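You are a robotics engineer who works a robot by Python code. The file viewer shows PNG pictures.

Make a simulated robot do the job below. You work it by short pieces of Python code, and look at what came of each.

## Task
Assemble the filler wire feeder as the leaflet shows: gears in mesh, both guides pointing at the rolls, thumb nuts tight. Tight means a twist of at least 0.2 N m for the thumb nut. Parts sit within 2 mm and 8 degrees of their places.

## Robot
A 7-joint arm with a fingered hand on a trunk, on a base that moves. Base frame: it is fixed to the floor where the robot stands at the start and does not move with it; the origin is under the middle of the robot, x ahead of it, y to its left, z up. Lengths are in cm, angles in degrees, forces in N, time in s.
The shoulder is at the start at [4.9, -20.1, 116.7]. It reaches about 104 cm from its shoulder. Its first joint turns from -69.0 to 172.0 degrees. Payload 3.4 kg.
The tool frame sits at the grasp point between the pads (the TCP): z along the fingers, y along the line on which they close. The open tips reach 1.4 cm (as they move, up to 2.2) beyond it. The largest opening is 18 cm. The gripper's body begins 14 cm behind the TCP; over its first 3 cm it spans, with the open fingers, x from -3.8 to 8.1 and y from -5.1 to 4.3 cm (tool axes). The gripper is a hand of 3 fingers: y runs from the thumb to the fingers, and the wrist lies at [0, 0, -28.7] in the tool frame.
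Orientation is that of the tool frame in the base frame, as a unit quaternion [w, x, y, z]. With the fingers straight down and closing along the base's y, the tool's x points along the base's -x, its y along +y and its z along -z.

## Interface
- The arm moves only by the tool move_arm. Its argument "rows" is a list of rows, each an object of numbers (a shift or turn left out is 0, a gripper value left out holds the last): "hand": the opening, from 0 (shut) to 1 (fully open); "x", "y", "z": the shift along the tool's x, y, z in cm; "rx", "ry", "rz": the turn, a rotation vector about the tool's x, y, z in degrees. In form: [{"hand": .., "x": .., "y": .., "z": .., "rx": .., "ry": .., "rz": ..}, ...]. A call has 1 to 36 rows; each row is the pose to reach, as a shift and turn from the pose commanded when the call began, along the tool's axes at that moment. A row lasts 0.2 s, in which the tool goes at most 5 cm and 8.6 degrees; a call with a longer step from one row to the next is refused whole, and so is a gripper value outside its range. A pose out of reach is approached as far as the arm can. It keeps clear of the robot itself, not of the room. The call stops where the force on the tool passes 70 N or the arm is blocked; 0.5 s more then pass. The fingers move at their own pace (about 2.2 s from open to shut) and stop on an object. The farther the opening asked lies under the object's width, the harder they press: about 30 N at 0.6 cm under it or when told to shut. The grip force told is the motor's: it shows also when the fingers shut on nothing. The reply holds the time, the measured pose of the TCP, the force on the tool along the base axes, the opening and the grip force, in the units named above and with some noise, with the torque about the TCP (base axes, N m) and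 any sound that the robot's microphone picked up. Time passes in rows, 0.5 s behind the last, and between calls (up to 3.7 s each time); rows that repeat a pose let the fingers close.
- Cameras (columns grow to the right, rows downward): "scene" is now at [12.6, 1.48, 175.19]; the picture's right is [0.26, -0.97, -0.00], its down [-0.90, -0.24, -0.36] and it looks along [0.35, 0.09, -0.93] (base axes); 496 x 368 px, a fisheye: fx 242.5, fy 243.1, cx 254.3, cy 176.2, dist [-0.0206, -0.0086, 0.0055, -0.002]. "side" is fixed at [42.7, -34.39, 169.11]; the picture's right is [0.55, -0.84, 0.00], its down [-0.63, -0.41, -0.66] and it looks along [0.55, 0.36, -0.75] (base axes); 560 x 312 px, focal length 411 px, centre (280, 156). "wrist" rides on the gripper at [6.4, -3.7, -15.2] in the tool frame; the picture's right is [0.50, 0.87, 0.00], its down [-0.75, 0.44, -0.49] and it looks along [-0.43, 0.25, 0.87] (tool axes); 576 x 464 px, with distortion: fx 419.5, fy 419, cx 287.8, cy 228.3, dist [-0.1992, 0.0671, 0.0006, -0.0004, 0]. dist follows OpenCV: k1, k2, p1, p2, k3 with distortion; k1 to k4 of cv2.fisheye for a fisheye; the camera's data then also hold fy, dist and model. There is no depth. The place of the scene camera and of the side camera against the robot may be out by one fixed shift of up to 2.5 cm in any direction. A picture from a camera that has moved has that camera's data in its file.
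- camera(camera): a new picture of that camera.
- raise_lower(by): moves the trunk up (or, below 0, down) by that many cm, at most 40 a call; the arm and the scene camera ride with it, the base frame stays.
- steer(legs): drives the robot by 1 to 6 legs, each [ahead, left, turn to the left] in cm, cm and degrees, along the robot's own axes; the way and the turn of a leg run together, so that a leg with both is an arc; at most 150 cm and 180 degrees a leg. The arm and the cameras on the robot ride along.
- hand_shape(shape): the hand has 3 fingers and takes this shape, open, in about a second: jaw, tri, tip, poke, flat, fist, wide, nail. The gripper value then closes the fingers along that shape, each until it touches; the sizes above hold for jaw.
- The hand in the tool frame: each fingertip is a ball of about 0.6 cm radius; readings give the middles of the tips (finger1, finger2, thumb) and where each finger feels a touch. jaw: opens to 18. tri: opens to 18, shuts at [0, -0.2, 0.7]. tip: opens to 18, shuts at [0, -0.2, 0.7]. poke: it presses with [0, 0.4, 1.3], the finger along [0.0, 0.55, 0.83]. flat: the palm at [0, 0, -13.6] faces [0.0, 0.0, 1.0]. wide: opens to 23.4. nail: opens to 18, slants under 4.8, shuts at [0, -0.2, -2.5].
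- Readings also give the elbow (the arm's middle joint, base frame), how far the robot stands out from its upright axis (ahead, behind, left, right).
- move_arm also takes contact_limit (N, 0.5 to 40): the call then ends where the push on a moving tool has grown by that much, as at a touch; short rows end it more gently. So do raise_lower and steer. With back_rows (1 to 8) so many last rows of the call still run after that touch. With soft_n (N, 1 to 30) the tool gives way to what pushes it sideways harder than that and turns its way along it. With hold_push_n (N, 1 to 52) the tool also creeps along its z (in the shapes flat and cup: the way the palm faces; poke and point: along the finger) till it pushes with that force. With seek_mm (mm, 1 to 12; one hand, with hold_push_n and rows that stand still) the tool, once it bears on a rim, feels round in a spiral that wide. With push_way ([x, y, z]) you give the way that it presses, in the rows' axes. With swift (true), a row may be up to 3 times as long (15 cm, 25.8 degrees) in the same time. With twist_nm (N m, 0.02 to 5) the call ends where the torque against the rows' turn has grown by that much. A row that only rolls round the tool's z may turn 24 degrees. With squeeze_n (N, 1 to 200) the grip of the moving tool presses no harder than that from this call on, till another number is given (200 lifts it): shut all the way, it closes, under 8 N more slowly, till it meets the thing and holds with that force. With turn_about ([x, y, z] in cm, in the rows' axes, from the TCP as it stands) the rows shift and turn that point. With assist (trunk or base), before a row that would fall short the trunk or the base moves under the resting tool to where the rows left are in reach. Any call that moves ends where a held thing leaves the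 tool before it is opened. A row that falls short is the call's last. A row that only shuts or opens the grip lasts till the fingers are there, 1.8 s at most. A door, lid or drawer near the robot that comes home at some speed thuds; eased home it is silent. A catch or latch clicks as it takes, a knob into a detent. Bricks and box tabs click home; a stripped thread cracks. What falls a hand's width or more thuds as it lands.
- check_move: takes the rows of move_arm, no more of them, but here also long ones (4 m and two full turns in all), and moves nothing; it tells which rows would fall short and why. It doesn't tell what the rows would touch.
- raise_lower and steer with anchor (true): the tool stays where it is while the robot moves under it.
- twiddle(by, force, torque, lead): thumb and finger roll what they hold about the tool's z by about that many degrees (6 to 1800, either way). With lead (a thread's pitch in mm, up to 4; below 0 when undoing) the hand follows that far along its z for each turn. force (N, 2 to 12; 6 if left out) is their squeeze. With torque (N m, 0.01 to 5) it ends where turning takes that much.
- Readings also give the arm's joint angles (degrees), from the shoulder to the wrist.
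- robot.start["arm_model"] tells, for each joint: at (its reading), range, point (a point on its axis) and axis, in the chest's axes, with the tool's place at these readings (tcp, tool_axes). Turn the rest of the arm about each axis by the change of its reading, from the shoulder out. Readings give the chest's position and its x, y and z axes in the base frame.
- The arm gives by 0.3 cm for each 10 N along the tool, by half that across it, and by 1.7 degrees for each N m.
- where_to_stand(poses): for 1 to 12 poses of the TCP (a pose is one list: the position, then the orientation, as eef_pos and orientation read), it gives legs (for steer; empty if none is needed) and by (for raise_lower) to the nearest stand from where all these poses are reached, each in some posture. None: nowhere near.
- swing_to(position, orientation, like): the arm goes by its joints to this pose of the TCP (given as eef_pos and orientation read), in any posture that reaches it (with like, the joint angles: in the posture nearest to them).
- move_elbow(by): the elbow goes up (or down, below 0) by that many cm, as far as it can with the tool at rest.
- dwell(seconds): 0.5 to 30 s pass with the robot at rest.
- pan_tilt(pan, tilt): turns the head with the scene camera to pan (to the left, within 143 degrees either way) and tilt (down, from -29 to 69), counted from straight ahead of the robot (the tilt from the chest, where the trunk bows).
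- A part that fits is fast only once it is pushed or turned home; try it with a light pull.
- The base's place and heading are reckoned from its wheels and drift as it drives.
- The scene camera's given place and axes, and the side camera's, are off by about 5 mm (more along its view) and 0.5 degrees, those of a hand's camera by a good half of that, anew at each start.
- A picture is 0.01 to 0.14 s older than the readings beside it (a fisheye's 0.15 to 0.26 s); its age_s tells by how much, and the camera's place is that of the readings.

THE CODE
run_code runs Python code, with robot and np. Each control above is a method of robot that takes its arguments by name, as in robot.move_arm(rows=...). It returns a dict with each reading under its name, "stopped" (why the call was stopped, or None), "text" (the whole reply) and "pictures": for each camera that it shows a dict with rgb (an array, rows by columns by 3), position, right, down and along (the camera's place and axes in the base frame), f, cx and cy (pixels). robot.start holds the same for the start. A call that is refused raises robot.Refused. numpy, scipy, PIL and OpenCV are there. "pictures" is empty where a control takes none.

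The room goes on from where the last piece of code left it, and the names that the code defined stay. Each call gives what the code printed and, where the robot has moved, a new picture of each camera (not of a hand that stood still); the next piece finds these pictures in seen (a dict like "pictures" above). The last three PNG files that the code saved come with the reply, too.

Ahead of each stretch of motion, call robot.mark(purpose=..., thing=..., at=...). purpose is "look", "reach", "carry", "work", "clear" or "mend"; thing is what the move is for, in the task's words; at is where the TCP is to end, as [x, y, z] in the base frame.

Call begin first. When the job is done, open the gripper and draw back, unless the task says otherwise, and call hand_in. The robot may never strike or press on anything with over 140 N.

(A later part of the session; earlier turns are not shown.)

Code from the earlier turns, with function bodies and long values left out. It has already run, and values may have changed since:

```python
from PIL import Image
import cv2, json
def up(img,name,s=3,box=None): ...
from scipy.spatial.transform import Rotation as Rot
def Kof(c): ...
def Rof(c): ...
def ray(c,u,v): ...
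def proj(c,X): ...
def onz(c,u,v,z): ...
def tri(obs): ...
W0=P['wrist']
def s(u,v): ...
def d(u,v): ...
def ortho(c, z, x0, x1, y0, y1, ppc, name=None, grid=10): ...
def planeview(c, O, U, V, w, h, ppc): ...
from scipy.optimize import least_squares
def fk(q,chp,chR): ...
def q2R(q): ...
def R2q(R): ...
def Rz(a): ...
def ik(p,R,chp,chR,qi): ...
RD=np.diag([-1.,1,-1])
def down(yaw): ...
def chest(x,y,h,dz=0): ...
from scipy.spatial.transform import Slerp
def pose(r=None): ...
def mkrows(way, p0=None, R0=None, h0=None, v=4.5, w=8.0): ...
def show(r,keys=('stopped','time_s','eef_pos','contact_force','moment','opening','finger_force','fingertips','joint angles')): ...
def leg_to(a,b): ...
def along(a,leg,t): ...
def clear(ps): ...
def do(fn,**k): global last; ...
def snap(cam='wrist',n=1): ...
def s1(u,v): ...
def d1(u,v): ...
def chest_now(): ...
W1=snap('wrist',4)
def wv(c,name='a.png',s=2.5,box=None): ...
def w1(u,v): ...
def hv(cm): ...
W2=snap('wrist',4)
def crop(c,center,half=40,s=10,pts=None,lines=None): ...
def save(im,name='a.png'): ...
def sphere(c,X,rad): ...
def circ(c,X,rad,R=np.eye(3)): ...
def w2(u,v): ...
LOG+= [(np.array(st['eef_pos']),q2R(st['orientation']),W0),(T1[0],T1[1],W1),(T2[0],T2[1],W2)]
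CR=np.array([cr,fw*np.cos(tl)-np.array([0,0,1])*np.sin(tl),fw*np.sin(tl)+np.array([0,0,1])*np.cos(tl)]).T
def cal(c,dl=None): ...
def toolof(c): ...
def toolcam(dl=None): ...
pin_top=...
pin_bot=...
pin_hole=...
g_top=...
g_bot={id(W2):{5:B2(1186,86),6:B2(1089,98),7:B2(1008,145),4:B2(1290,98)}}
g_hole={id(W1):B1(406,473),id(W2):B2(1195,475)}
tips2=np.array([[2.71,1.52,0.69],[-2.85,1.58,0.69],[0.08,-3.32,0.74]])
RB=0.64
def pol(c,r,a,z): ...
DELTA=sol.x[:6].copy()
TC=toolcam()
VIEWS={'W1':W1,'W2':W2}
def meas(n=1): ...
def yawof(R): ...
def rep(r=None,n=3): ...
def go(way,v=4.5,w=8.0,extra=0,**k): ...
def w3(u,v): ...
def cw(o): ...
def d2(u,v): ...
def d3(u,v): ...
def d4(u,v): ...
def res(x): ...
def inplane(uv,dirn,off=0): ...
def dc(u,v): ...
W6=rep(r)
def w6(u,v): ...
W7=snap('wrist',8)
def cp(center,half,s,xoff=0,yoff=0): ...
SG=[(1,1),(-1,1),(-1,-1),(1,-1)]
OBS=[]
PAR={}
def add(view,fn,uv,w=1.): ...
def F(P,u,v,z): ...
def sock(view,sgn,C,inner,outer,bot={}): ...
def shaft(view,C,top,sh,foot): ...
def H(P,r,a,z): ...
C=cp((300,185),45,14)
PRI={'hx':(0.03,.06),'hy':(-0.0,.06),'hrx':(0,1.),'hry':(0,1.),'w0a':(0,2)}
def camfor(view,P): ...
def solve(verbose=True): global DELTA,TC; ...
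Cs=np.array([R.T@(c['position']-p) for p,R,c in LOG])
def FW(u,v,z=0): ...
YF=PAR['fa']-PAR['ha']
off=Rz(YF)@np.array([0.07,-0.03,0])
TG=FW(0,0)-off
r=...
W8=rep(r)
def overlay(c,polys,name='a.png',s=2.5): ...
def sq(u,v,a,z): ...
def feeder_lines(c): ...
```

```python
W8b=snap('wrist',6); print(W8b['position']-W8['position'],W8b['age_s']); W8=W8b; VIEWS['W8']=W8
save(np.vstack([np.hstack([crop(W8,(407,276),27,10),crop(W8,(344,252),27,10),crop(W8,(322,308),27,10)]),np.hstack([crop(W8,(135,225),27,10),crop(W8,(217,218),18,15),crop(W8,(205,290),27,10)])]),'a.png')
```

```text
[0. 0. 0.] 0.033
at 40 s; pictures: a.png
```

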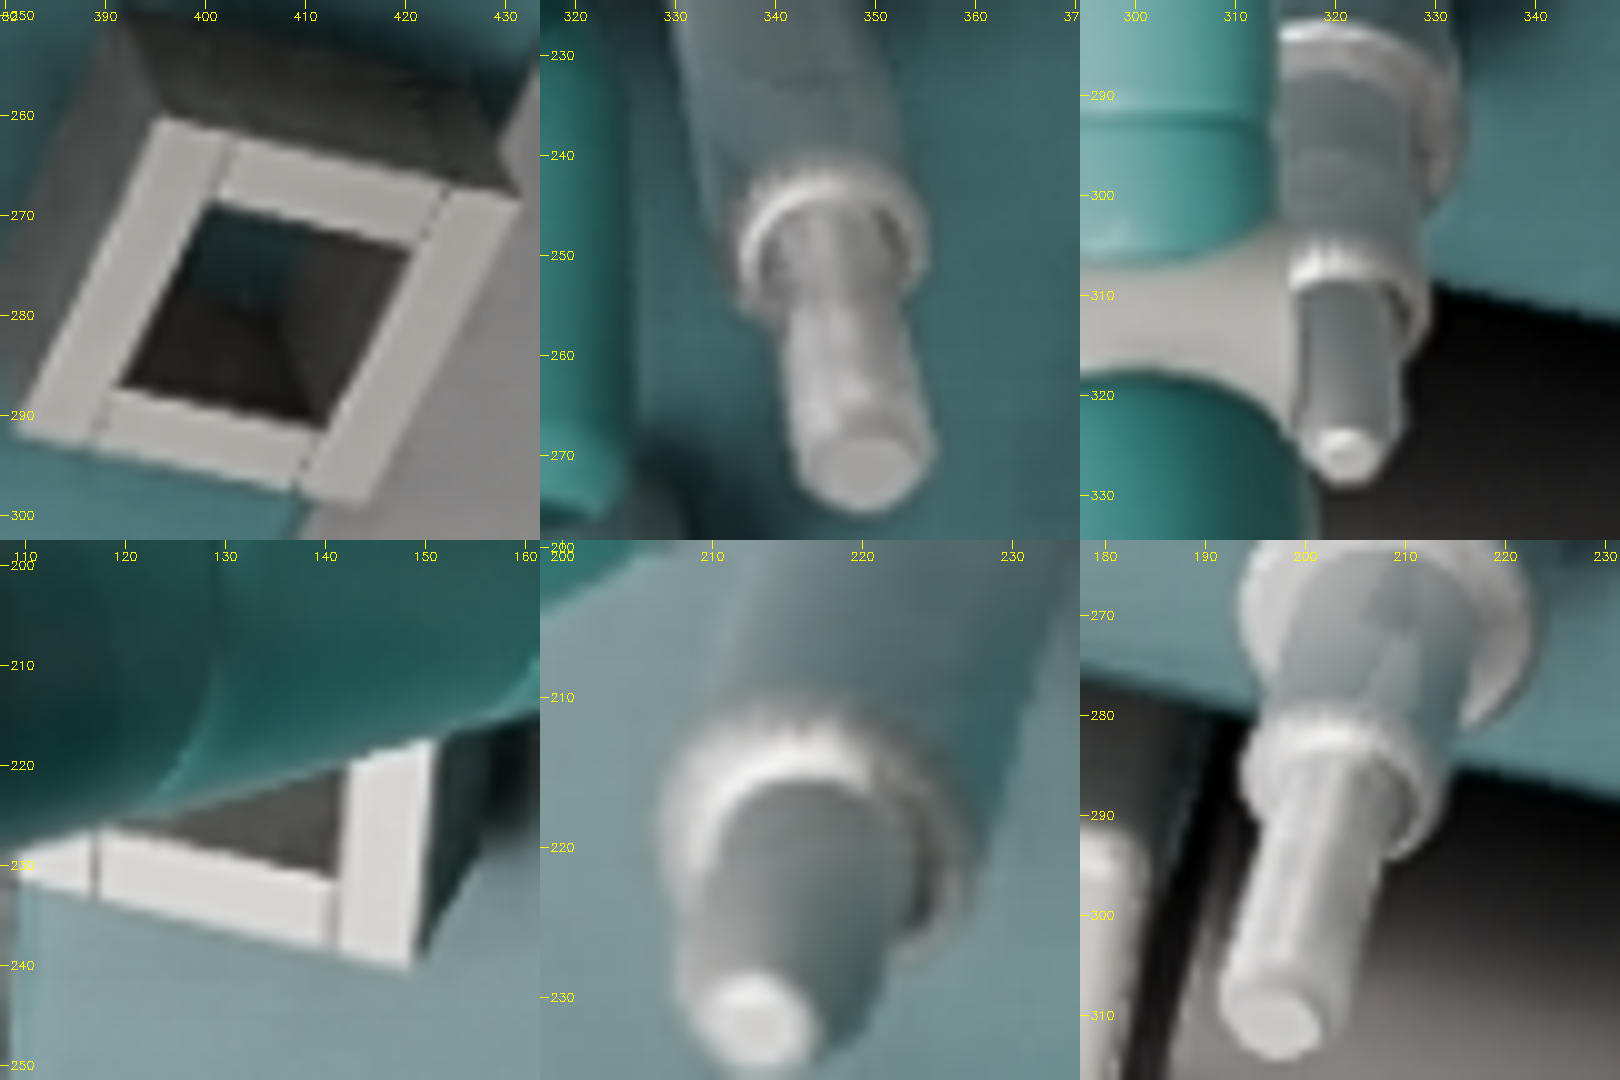

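```python
sock('W8',1,cp((407,276),27,10),[(414,248),(207,202),(110,386),(322,431)],[(524,198),(158,116),(15,432),(365,508)])
C=cp((135,225),27,10,0,540)
add('W8',lambda P:F(P,-P['su']+P['si']/2,P['sv']-P['si']/2,P['zs']),C(336,882))
add('W8',lambda P:F(P,-P['su']+P['so']/2,P['sv']-P['so']/2,P['zs']),C(415,970))
add('W8',lambda P:F(P,P['pu'],P['pv'],P['zstud']),cp((344,252),27,10,540)(866,474),1.3)
add('W8',lambda P:F(P,P['pu'],P['rv'],P['zpin']),cp((322,308),27,10,1080)(1345,459),1.)
add('W8',lambda P:F(P,-P['pu'],P['pv'],P['zpin']),cp((217,218),18,15,540,540)(757,1027),1.)
add('W8',lambda P:F(P,-P['pu'],P['rv'],P['zstud']),cp((205,290),27,10,1080,540)(1276,1026),1.3)
def freeview(v,s=.03):
    for k in 'xyz': PAR[v+k]=0.;PRI[v+k]=(0,s)
solve()
for v in ('W1','W2','W6','W7','W8'): freeview(v,.04)
solve()
p,R=toolof(W8);p=p+[PAR['W8x'],PAR['W8y'],PAR['W8z']]
print('pinion bottom - shaft',p+R@H(PAR,0,0,0)-FW(0,0,PAR['zst']))
```

```text
{'W7': 0.79, 'W6': 0.38, 'W0': 0.38, 'W1': 0.21, 'W2': 0.24, 'tool': 0.23, 'W8': 0.58}
fx=59.033(0.03)  fy=-0.232(0.06)  fa=-7.918(0.05)  z0=90.060(0.13)  su=7.394(0.01)  sv=-4.656(0.02)  si=1.260(0.01)  so=2.141(0.01)  zs=91.247(0.13)  pu=2.992(0.01)  pv=-2.731(0.02)  rv=-6.614(0.02)  zstud=94.736(0.13)  zpin=94.015(0.13)  st=0.519(0.01)  ss=0.778(0.01)  zst=92.424(0.14)  zss=92.031(0.14)  w0x=-2.276(0.07)  w0y=-0.337(0.10)  w0a=-0.986(0.22)  px=109.829(0.03)  py=-13.289(0.06)  pa=-6.024(0.14)  pr=1.722(0.00)  tz=86.624(0.12)  pt=1.001(0.02)  ph=2.190(0.02)  pb=0.849(0.01)  gx=100.969(0.04)  gy=-18.976(0.06)  ga=-6.146(0.09)  gr=2.732(0.01)  gh=1.380(0.03)  hx=0.008(0.05)  hy=-0.068(0.04)  hz=-1.261(0.13)  ha=105.351(0.17)  hrx=-0.274(0.28)  hry=0.579(0.33)  hub=1.456(0.01)  d0=-0.485(0.03)  d1=0.362(0.05)  d2=0.047(0.13)  d3=0.118(0.03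)  d4=-0.198(0.04)  d5=-0.172(0.03)
{'W7': 0.25, 'W6': 0.26, 'W0': 0.23, 'W1': 0.18, 'W2': 0.24, 'tool': 0.23, 'W8': 0.22}
fx=59.043(0.04)  fy=-0.369(0.07)  fa=-7.829(0.17)  z0=89.987(0.18)  su=7.365(0.04)  sv=-4.581(0.03)  si=1.253(0.01)  so=2.131(0.01)  zs=91.130(0.17)  pu=2.982(0.02)  pv=-2.638(0.02)  rv=-6.518(0.04)  zstud=94.567(0.16)  zpin=93.844(0.16)  st=0.518(0.01)  ss=0.778(0.01)  zst=92.296(0.18)  zss=91.906(0.18)  w0x=-2.332(0.10)  w0y=-0.597(0.11)  w0a=-0.598(0.23)  px=109.827(0.05)  py=-13.344(0.07)  pa=-6.030(0.22)  pr=1.712(0.01)  tz=86.550(0.15)  pt=0.995(0.02)  ph=2.176(0.02)  pb=0.844(0.01)  gx=101.017(0.06)  gy=-19.005(0.09)  ga=-6.156(0.19)  gr=2.719(0.01)  gh=1.371(0.03)  hx=0.049(0.05)  hy=-0.040(0.04)  hz=-1.359(0.13)  ha=105.374(0.24)  hrx=-0.205(0.28)  hry=0.584(0.33)  hub=1.447(0.01)  d0=-0.501(0.04)  d1=0.325(0.06)  d2=0.269(0.13)  d3=0.053(0.10)  d4=-0.126(0.09)  d5=-0.159(0.16)  W1x=0.013(0.04)  W1y=0.006(0.04)  W1z=0.005(0.03)  W2x=-0.013(0.04)  W2y=-0.006(0.04)  W2z=-0.005(0.03)  W6x=-0.008(0.03)  W6y=0.045(0.04)  W6z=-0.016(0.03)  W7x=-0.023(0.03)  W7y=-0.050(0.03)  W7z=0.044(0.03)  W8x=0.032(0.03)  W8y=0.003(0.03)  W8z=-0.042(0.04)
pinion bottom - shaft [0.08 0.04 0.37]
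at 40 s; pictures: none, as the robot has not moved
```

```python
def rel(steps,**k):
    # steps: list of (dx,dy,dz,dyaw,hand,v) cumulative, base axes, from the current commanded pose
    c,(p,R)=meas(1); way=[]
    for s_ in steps:
        s_=list(s_)+[0,None,.4][len(s_)-3:]
        way.append((p+np.array(s_[:3]),Rz(s_[3])@R,s_[4],s_[5]))
    rows=mkrows(way,p,R,w=k.pop('w',8)); rows+=[dict(rows[-1]) for _ in range(k.pop('extra',0))]
    return do('move_arm',rows=rows,**k)
r=rel([(-.07,-.04,-.2,0,None,.2),(-.07,-.04,-1.0,0,None,.2),(-.07,-.04,-2.85,0,None,.3)],contact_limit=7)
W9=rep(r); VIEWS['W9']=W9; overlay(W9,feeder_lines(W9))
```

```text
stop None | t 42.7 | tcp [59.16 -0.25 91.38] yaw -113.16 tilt [-0.28  0.05] | F [-0.7, 3.0, 5.4] M [0.03, 0.0, 0.02] | open 2.73 grip 14.2 [[1.59, 0.8, 0.73], [-1.47, 0.72, 0.64], [0.09, -1.82, 0.56]]
    ['touch: [[1.34, 0.68, 0.63], [-1.31, 0.66, 0.62], [-0.02, -1.58, 0.57]]', "joints allow a turn about the tool's z of: [190.0, -150.0]"]
at 43 s; pictures: scene, wrist, side, a.png
```

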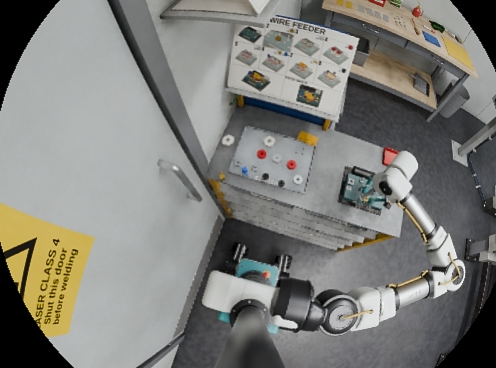

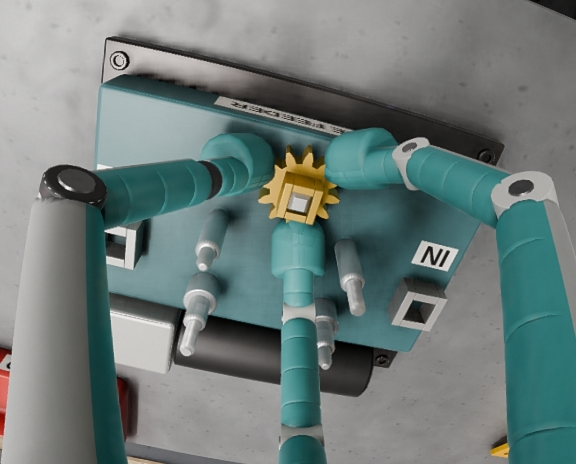

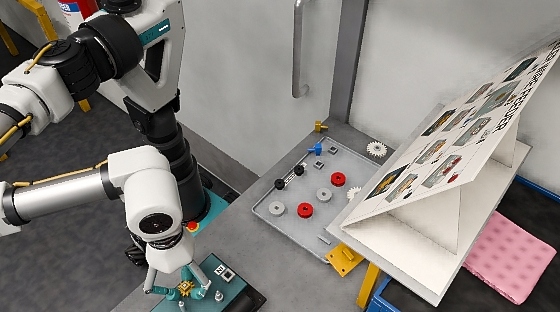

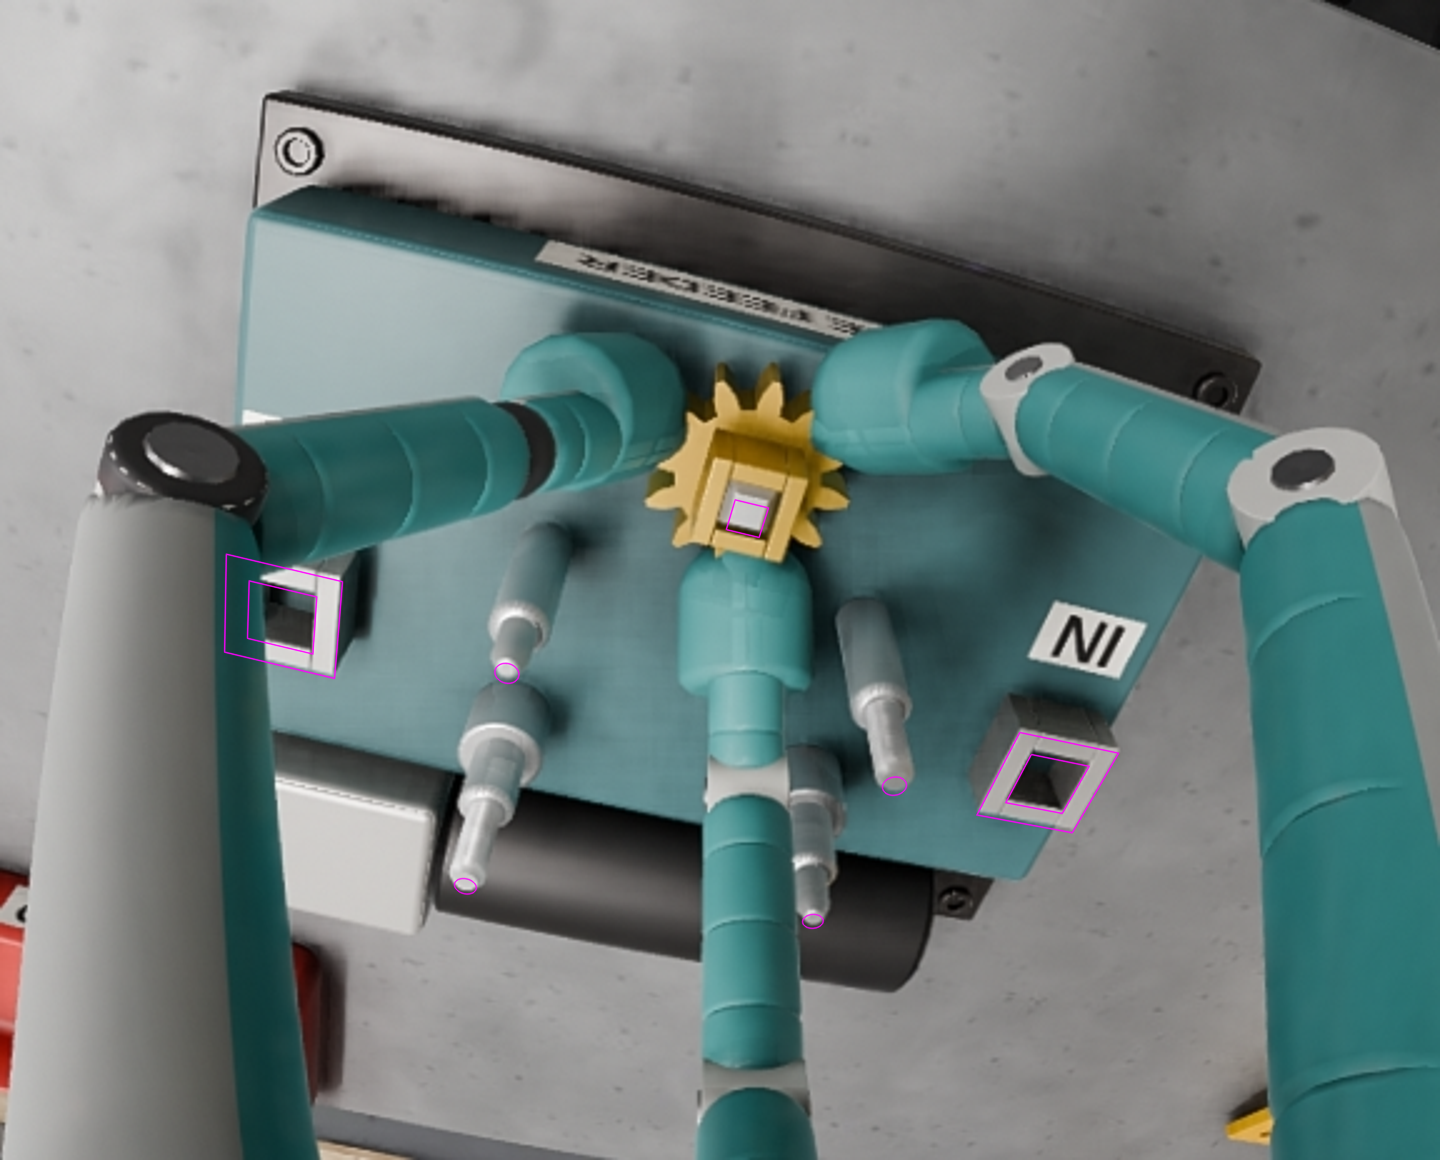

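```python
robot.mark(purpose='clear',thing='pinion',at=[59.15,-0.25,96.8])
c,(p,R)=meas(1)
r=go([(p+[0,0,.1],R,hv(4.2)),(p+[0,0,.15],R,hv(4.2)),(p+[0,0,1.6],R,hv(4.2),.8),(p+[0,0,5.4],R,hv(4.6),2.0)])
W10=rep(r); VIEWS['W10']=W10; overlay(W10,feeder_lines(W10))
```

```text
stop None | t 44.4 | tcp [59.11 -0.42 96.61] yaw -113.20 tilt [-0.23  0.05] | F [-1.0, 0.2, 0.8] M [0.03, 0.0, 0.0] | open 4.8 grip 0.0 [[2.47, 1.34, 0.7], [-2.49, 1.45, 0.7], [-0.02, -2.93, 0.64]]
    ["joints allow a turn about the tool's z of: [190.0, -150.0]"]
at 44 s; pictures: scene, wrist, side, a.png
```

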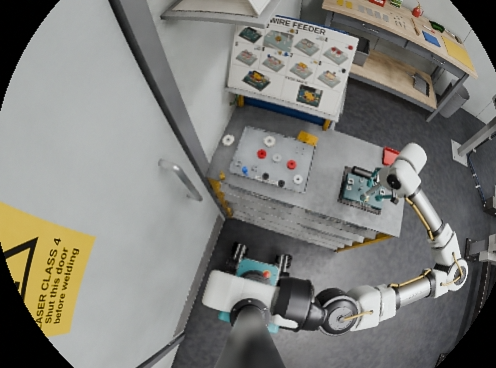

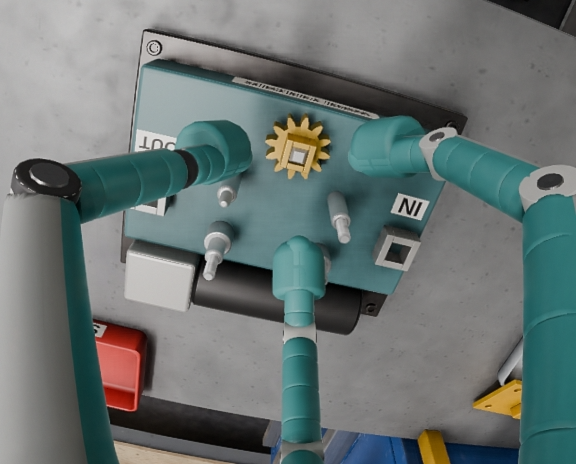

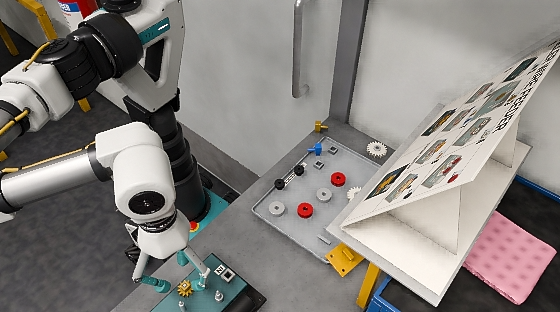

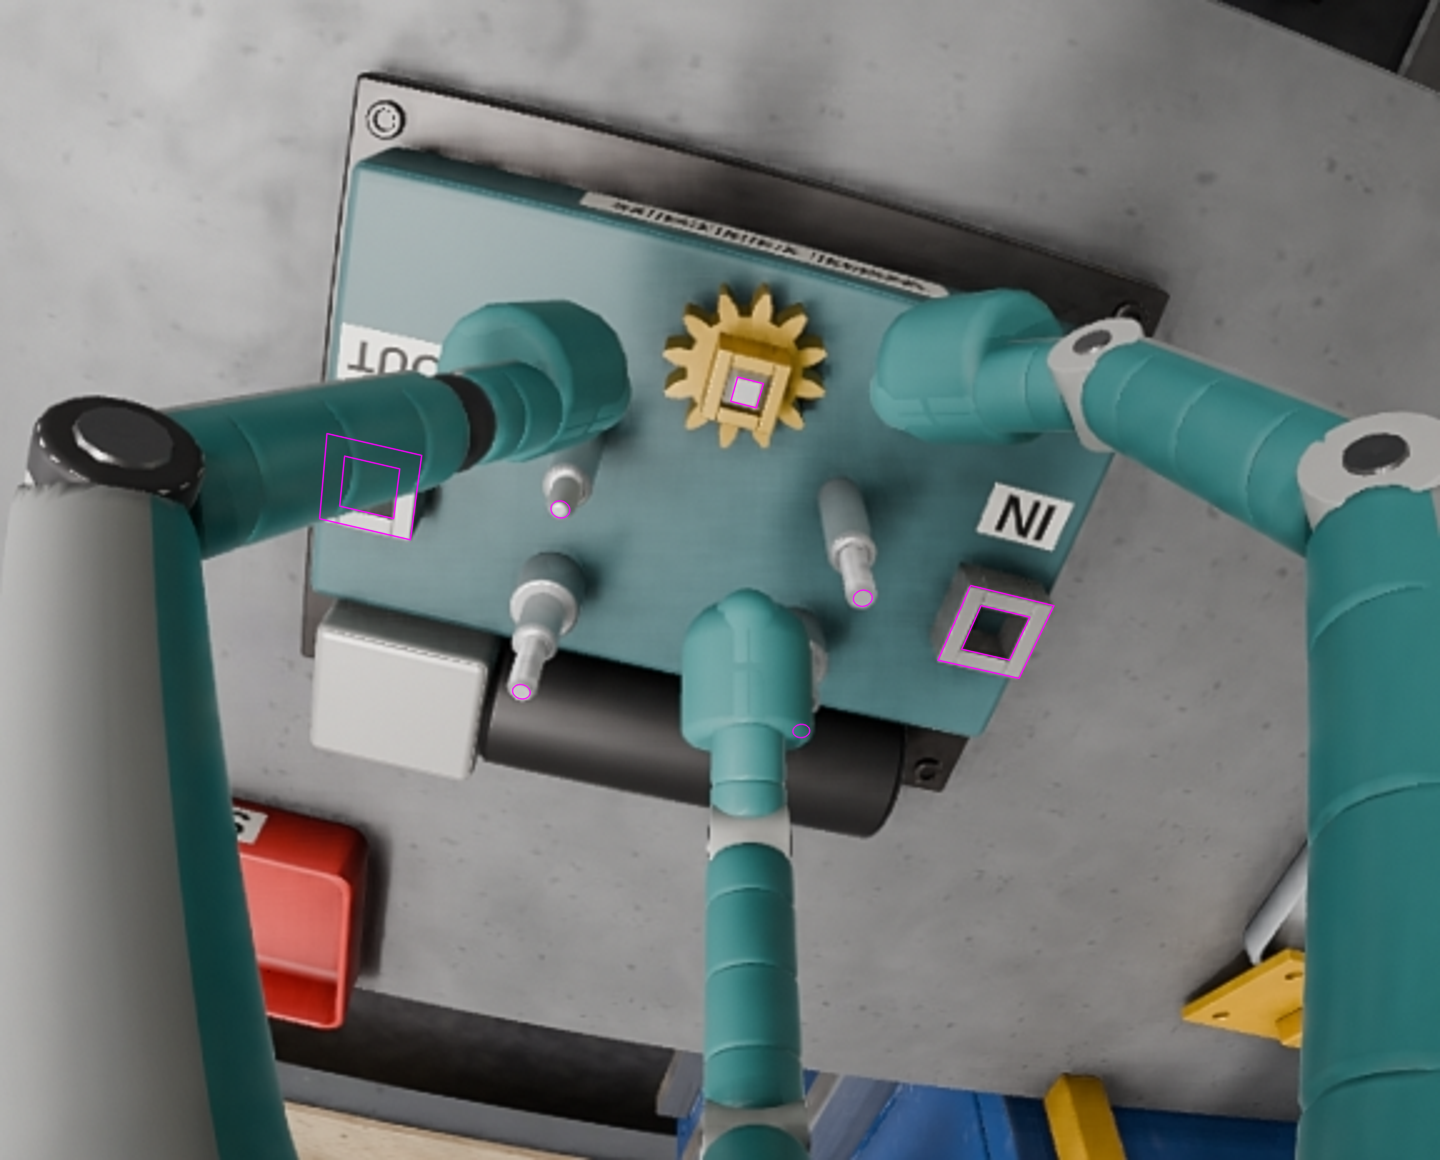

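```python
from scipy.interpolate import PchipInterpolator
def flow(way,vmax=4.6,wmax=8.0,vend=1.0,vstart=1.5,acc=1.3,**k):
    # way: list of (xyz, yaw or R, hand or None); smooth curve with ease in/out
    c,(p0,R0)=meas(1)
    Ps=[p0]+[np.array(w_[0],float) for w_ in way]
    Rs=[R0]+[down(w_[1]) if np.isscalar(w_[1]) else w_[1] for w_ in way]
    Hs=[w_[2] if len(w_)>2 else None for w_ in way]
    L=[0]
    for i in range(1,len(Ps)):
        L.append(L[-1]+max(np.linalg.norm(Ps[i]-Ps[i-1]),np.degrees(Rot.from_matrix(Rs[i]@Rs[i-1].T).magnitude())*vmax/wmax*.6,1e-3))
    L=np.array(L);sp=PchipInterpolator(L,np.array(Ps));sl=Slerp(L,Rot.from_matrix(np.array(Rs)))
    ss=np.linspace(0,L[-1],1500);pp=sp(ss);rr=sl(ss)
    dl=np.linalg.norm(np.diff(pp,axis=0),axis=1);da=np.degrees((rr[1:]*rr[:-1].inv()).magnitude())
    arc=np.cumsum(dl)-dl/2
    v=np.minimum(vmax,np.minimum(np.sqrt(vstart**2+2*acc*arc*.5),np.sqrt(vend**2+2*acc*np.maximum(arc[-1]-arc,0)*.4)))
    tt=np.r_[0,np.cumsum(np.maximum(dl/v,da/wmax))];n=int(np.ceil(tt[-1]))
    rows=[]
    for s_ in np.interp(np.arange(1,n+1)*tt[-1]/n,tt,ss):
        s_=min(s_,L[-1]);dp=R0.T@(sp(s_)-p0);dr=np.degrees(Rot.from_matrix(R0.T@sl(s_).as_matrix()).as_rotvec())
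        row=dict(x=float(dp[0]),y=float(dp[1]),z=float(dp[2]),rx=float(dr[0]),ry=float(dr[1]),rz=float(dr[2]))
        h=Hs[min(int(np.searchsorted(L,s_-1e-9))-1,len(Hs)-1)]
        if h is not None: row['hand']=float(h)
        rows.append(row)
    if k.pop('dry',False): return rows
    return do('move_arm',rows=rows,**k)
G2=np.array([PAR['gx'],PAR['gy']]); YG=-63.15
robot.mark(purpose='reach',thing='white gear',at=[G2[0],G2[1],88.0])
r=flow([((66,-2,97.5),-105,hv(6.2)),((93,-12,95.5),-70,hv(6.2)),((100,-17,92.3),YG,hv(6.2)),((G2[0],G2[1],90.6),YG,hv(6.2))])
W11=rep(r); VIEWS['W11']=W11
def gearpoly(c,ctr,r_,n,ph,R=np.eye(3),rr=None):
    pts=[]
    for k in range(n):
        for da,q in((-.33,rr or r_-.52),(-.08,r_),(.08,r_),(.33,rr or r_-.52)):
            pts.append(np.array(ctr)+R@pol((0,0),q,ph+(k+da)*360/n,0))
    return proj(c,pts+pts[:1])
overlay(W11,[gearpoly(cal(W11),(*G2,PAR['tz']+1),PAR['gr'],20,PAR['ga'])])
```

```text
stop None | t 48.1 | tcp [101.1  -19.05  90.77] yaw -63.41 tilt [ 0.18 -0.17] | F [0.5, -0.6, -0.6] M [-0.02, 0.02, 0.01] | open 6.2 grip 0.0 [[3.17, 1.94, 0.66], [-3.2, 1.8, 0.68], [-0.03, -3.7, 0.62]]
    ["joints allow a turn about the tool's z of: [220.0, -120.0]"]
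at 48 s; pictures: scene, wrist, side, a.png
```

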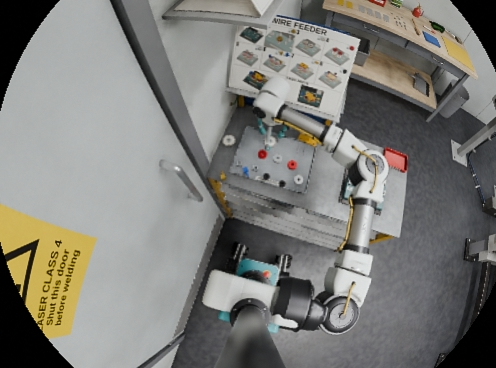

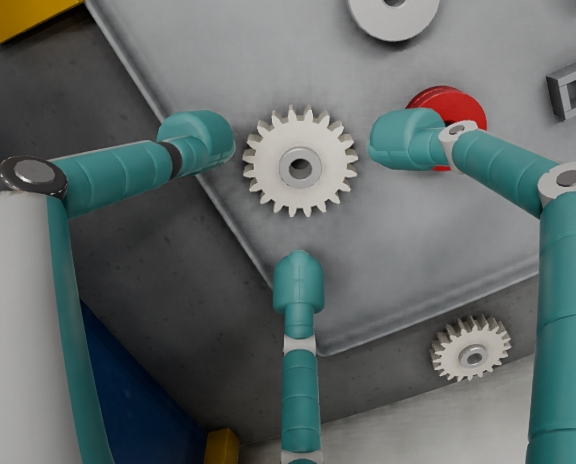

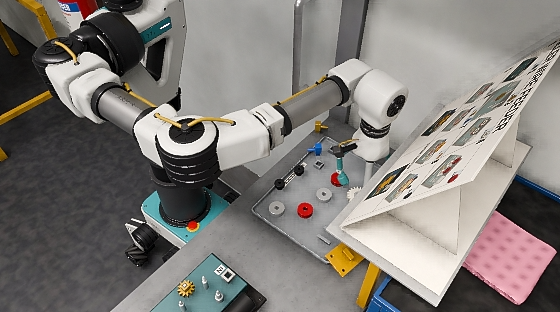

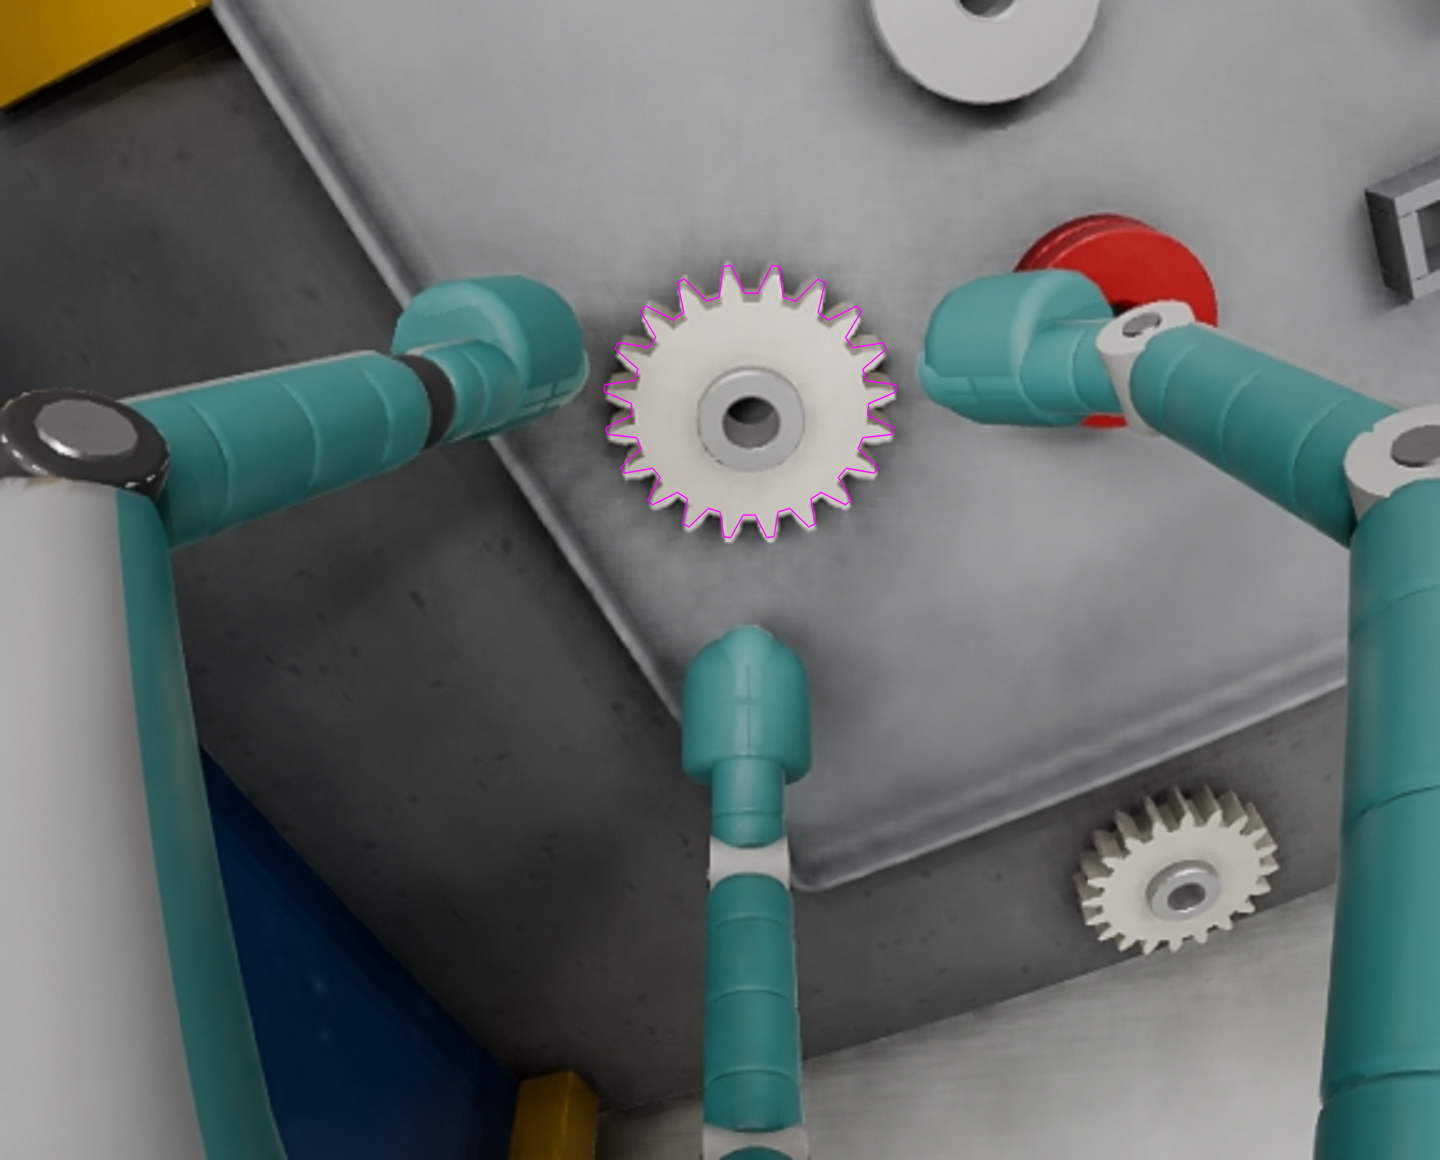

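```python
def patch(c,X,rad=3):
    u,v=np.round(proj(cal(c),X)[0]).astype(int);return c['rgb'][v-rad:v+rad+1,u-rad:u+rad+1].reshape(-1,3).mean(0)
g=onz(cal(W11),751/2.5-.3,421/2.5-.3,PAR['tz']+PAR['gh']);print(g)
r=go([((g[0],g[1],89.0),down(YG),None,.9),((g[0],g[1],87.95),down(YG),None,.4)],contact_limit=4)
W12=rep(r); VIEWS['W12']=W12
pp=[patch(W12,pol(g,1.6,a,87.55)) for a in (0,90,180,270)];print(pp)
if r['stopped'] is None and min(x[0]-x[2] for x in pp)>3 and min(x[0] for x in pp)>140:
    r=do('move_arm',rows=[dict(hand=0.0),dict(hand=0.0)],squeeze_n=14)
    W13=rep(r,6); VIEWS['W13']=W13; save(crop(W13,(300,188),85,7))
```

```text
[101.11 -19.04  87.92]
stop None | t 50.0 | tcp [101.21 -18.98  87.87] yaw -62.90 tilt [ 0.27 -0.1 ] | F [0.8, -1.0, 1.1] M [-0.01, 0.02, 0.03] | open 6.2 grip 0.1 [[3.17, 1.94, 0.66], [-3.2, 1.8, 0.68], [-0.03, -3.7, 0.62]]
    ['touch: [[3.38, 1.81, 1.41], -, [0.09, -4.05, 1.35]]', "joints allow a turn about the tool's z of: [220.0, -120.0]"]
[array([200.73, 196.82, 190.08]), array([212.73, 209.29, 203.57]), array([210.33, 206.43, 200.24]), array([197.73, 193.39, 186.57])]
stop None | t 51.0 | tcp [101.06 -19.04  87.78] yaw -62.94 tilt [0.03 0.31] | F [0.9, 0.1, 1.9] M [-0.03, -0.06, 0.0] | open 4.99 grip 14.4 [[2.73, 1.61, 0.61], [-2.65, 1.55, 0.67], [0.0, -2.97, 0.75]]
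    ['mean force: [-0.51, -0.04, 2.72]', 'touch: [[2.4, 1.54, 0.76], [-2.44, 1.31, 0.9], [0.01, -2.72, 0.69]]', "joints allow a turn about the tool's z of: [220.0, -120.0]"]
at 51 s; pictures: scene, wrist, side, a.png
```

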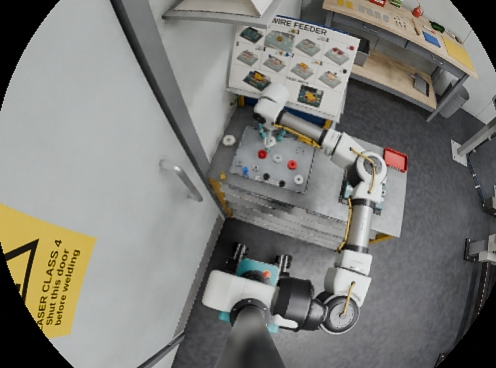

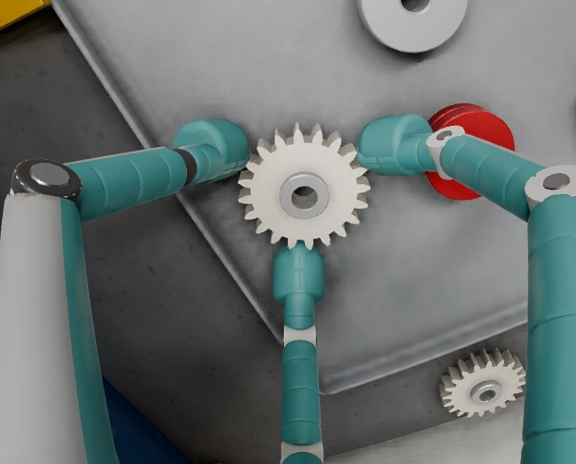

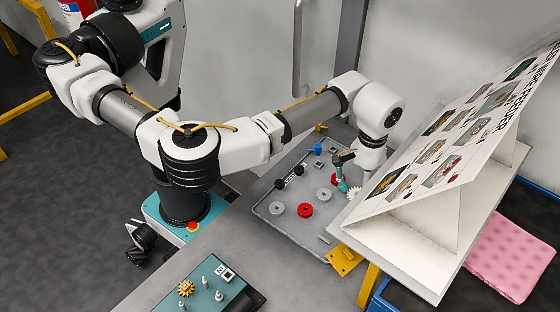

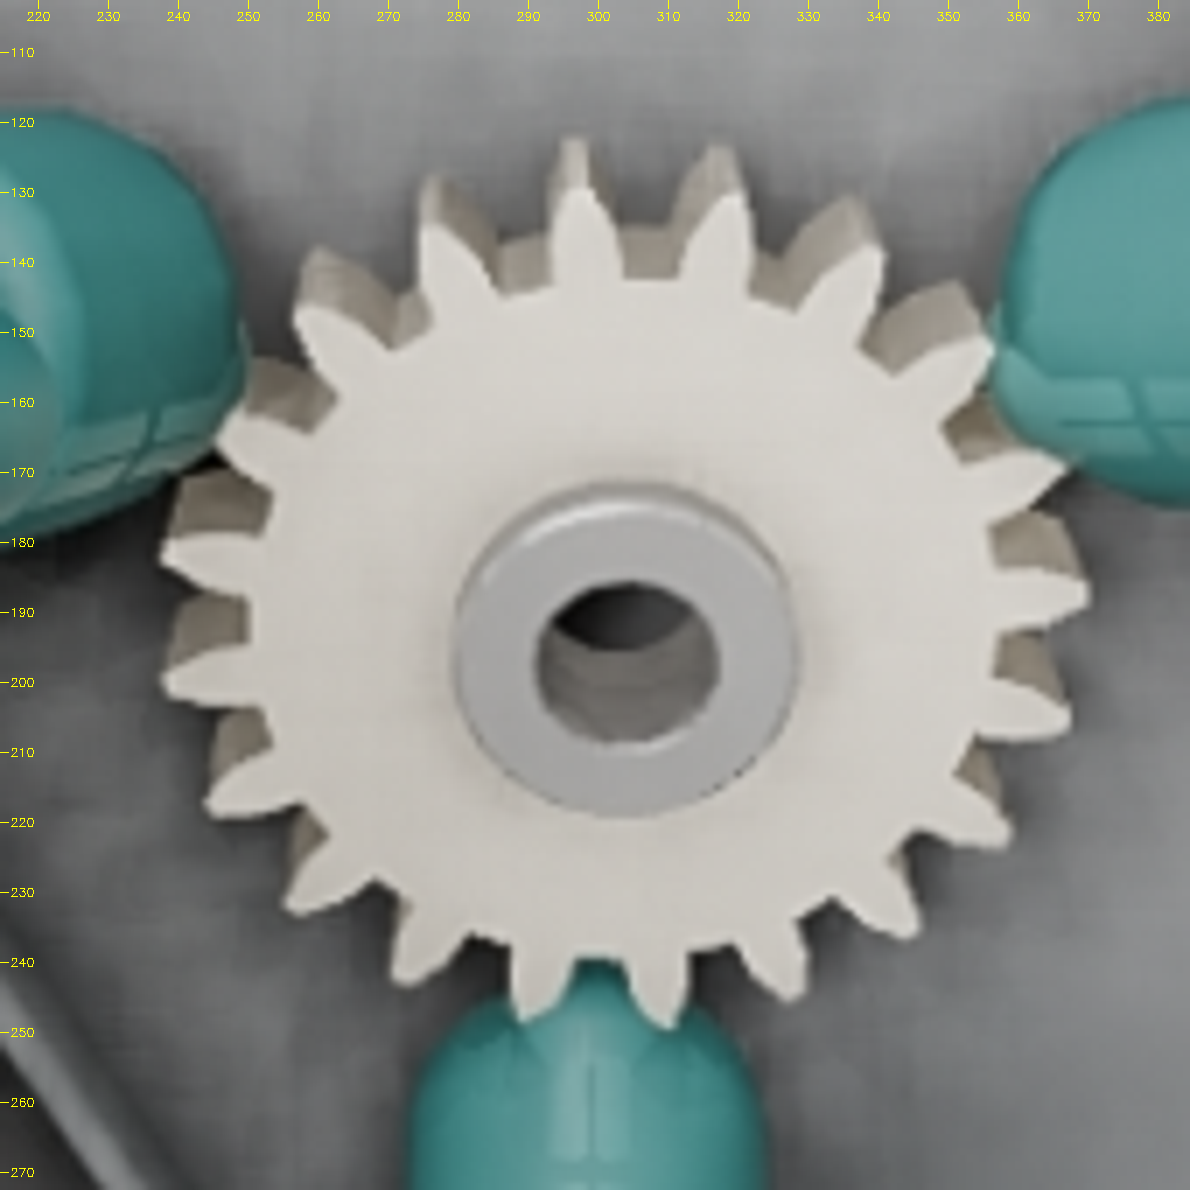

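```python
FL=FW(PAR['pu'],PAR['pv']);FR=FW(-PAR['pu'],PAR['pv']);RL=FW(PAR['pu'],PAR['rv']);RR=FW(-PAR['pu'],PAR['rv']);print(FL,FR,RL,RR)
robot.mark(purpose='carry',thing='white gear',at=[FL[0],FL[1],91.3])
YG=-84.
r=flow([((101.05,-18.9,89.3),-63),((99.5,-16.5,92),-64),((92,-11,96),-68),((67,-4,97.6),-82),((FL[0],FL[1],96.4),YG)],vstart=.8,vend=.7)
W14=rep(r,6); VIEWS['W14']=W14; overlay(W14,feeder_lines(W14))
```

```text
[61.64 -3.39  0.  ] [55.73 -2.58  0.  ] [61.11 -7.23  0.  ] [55.2  -6.42  0.  ]
stop None | t 54.7 | tcp [61.73 -3.24 96.5 ] yaw -84.14 tilt [-0.29 -0.02] | F [-0.2, -0.6, 0.0] M [0.02, 0.02, 0.01] | open 4.81 grip 13.6 [[2.5, 1.52, 0.67], [-2.51, 1.5, 0.61], [0.05, -2.79, 0.55]]
    ['touch: [[2.38, 1.42, 0.64], [-2.29, 1.42, 0.64], [-0.05, -2.5, 0.54]]', "joints allow a turn about the tool's z of: [210.0, -120.0]"]
at 55 s; pictures: scene, wrist, side, a.png
```

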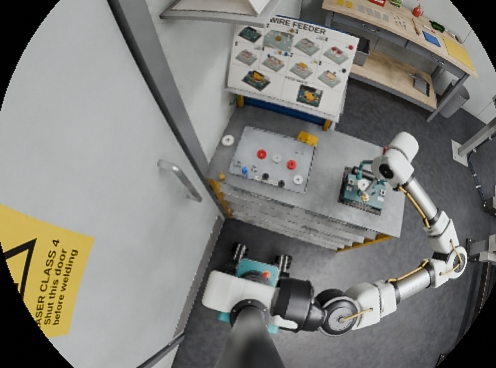

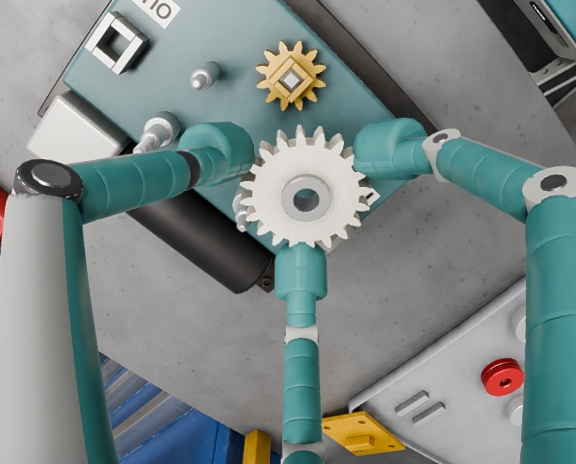

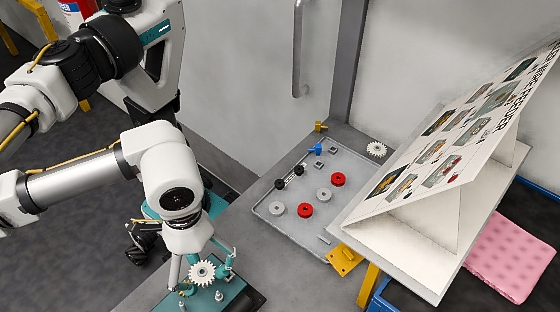

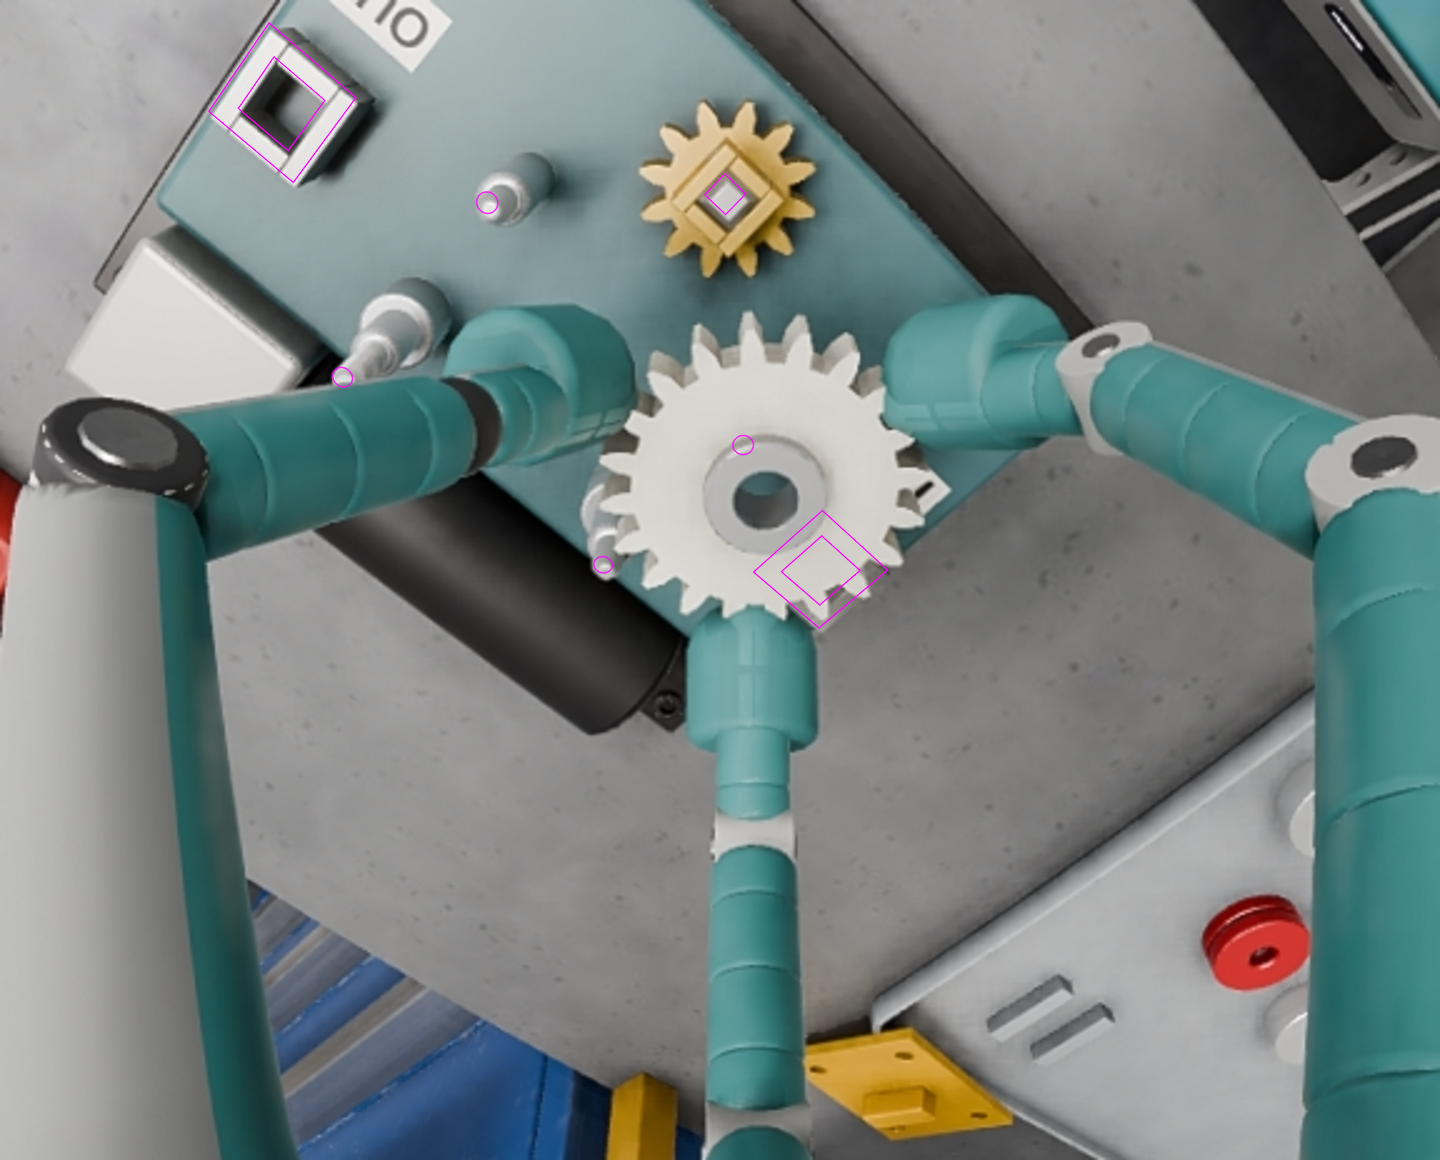

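```python
from scipy.ndimage import map_coordinates, gaussian_filter
def tealmask(img,dil=2):
    return np.zeros(img.shape[:2],bool)
def edgefit(c,model,x0,prior=None,ranges=(4,2.5,1.5,1.2),mask=None,thr=5,verbose=True):
    # model(x)-> (A,B) arrays Nx2 of pixel points and slightly advanced points along the edge
    img=gaussian_filter(c['rgb'].astype(float),(.5,.5,0));x=np.array(x0,float);x00=x.copy()
    for rg in ranges:
        A,B=model(x);T=B-A;T/=np.linalg.norm(T,axis=1)[:,None]+1e-12;N=np.stack([-T[:,1],T[:,0]],1)
        ts=np.arange(-rg-.5,rg+.51,.125);Q=A[:,None,:]+ts[None,:,None]*N[:,None,:]
        prof=np.stack([map_coordinates(img[...,k],[Q[...,1],Q[...,0]],order=3,mode='nearest') for k in range(3)],-1)
        g=np.linalg.norm(prof[:,8:]-prof[:,:-8],axis=2)/np.sqrt(3);tt=ts[4:-4]
        j=np.argmax(g*np.exp(-.5*(tt/(rg*1.5))**2),1);gm=g[np.arange(len(j)),j]
        ok=(gm>thr)&(j>0)&(j<len(tt)-1)&(A[:,0]>3)&(A[:,0]<572)&(A[:,1]>3)&(A[:,1]<460)
        if mask is not None: ok&=~mask[np.clip(np.round(A[:,1]).astype(int),0,463),np.clip(np.round(A[:,0]).astype(int),0,575)]
        E=A+tt[j][:,None]*N;wt=np.clip(gm/20,0,1)
        def rs(x):
            e=(((model(x)[0]-E)*N).sum(1)*wt)[ok]
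            return e if prior is None else np.r_[e,(x-x00)/np.array(prior)*.5]
        so=least_squares(rs,x,loss='cauchy',f_scale=.4);x=so.x
    e=((model(x)[0]-E)*N).sum(1)[ok]
    if verbose: print('fit',np.round(x,3).tolist(),'n',ok.sum(),'/',len(ok),'med %.2f'%np.median(np.abs(e)))
    return x
def seg(a,b,n,m=.15):
    a,b=np.array(a,float),np.array(b,float);t=np.linspace(m,1-m,n)[:,None];P_=a+(b-a)*t;return P_,P_+(b-a)/np.linalg.norm(b-a)*.01
def cat(L): return np.vstack([l[0] for l in L]),np.vstack([l[1] for l in L])
def ring(r_,z,n=40,a0=0,a1=360,c=(0,0)):
    a=np.radians(np.linspace(a0,a1,n,endpoint=False));f=lambda a:np.stack([c[0]+r_*np.cos(a),c[1]+r_*np.sin(a),np.full(len(a),z)],1);return f(a),f(a+.01)
def sqe(a,z,n=6,c=(0,0)):
    V_=[(c[0]+i*a/2,c[1]+j*a/2,z) for i,j in SG];return cat([seg(V_[k],V_[(k+1)%4],n) for k in range(4)])
def teeth(n,rt,z):
    L=[]
    for k in range(n):
        R=Rz(k*360/n)
        for s_ in(1,-1):
            L.append(seg(R@[rt-.42,s_*.2,z],R@[rt-.2,s_*.15,z],2,.25));L.append(seg(R@[rt-.2,s_*.15,z],R@[rt,s_*.06,z],2,.25))
        L.append(seg(R@[rt,-.03,z],R@[rt,.03,z],1,.5))
        R=Rz((k+.5)*360/n);L.append(seg(R@[rt-.5,-.05,z],R@[rt-.5,.05,z],2,0))
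    return cat(L)
GEAR=cat([teeth(20,2.73,1.0),ring(.5,1.39,30),ring(.97,1.36,30)])
PINION=cat([teeth(12,1.72,1.0),sqe(1.45,2.19),sqe(.85,2.19,4)])
def Rxyz(rx,ry,yaw): return Rot.from_rotvec(np.radians([rx,ry,0])).as_matrix()@Rz(yaw)
def rigid(c,M):
    def f(x):
        R=Rxyz(x[4],x[5],x[3]);return proj(c,M[0]@R.T+x[:3]),proj(c,M[1]@R.T+x[:3])
    return f
def dots(c,A,center,half,s,name='a.png'):
    im=crop(c,center,half,s,pts=A)
    if name: save(im,name)
    return im
c14=cal(W14);p14,R14=toolof(W14)
ctr=onz(c14,765/2.5-.3,499/2.5-.3,p14[2]+.15);print(ctr)
X=onz(c14,749/2.5-.3,331/2.5-.3,p14[2]-.2)-ctr;ph=np.degrees(np.arctan2(X[1],X[0]));print(ph)
xg=edgefit(W14,rigid(c14,GEAR),[ctr[0],ctr[1],p14[2]-1.25,ph,0,0],prior=[1,1,1,10,5,5],ranges=(2.5,1.5,1.2,1.2))
xp=edgefit(W14,rigid(c14,PINION),[PAR['fx'],PAR['fy'],PAR['z0']+.05,PAR['fa'],0,0],prior=[1,1,.05,10,.1,.1],ranges=(2.5,1.5,1.2,1.2))
save(np.hstack([dots(W14,rigid(c14,GEAR)(xg)[0],(306,190),80,6,None),dots(W14,rigid(c14,PINION)(xp)[0],(291,76),48,10,None)]))
```

```text
[61.95 -3.25 96.65]
131.96129858123888
fit [62.01, -3.339, 95.058, 131.747, 0.442, 1.028] n 258 / 280 med 0.20
fit [59.165, -0.465, 90.014, -7.859, -0.022, -0.02] n 172 / 172 med 0.08
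at 55 s; pictures: a.png
```

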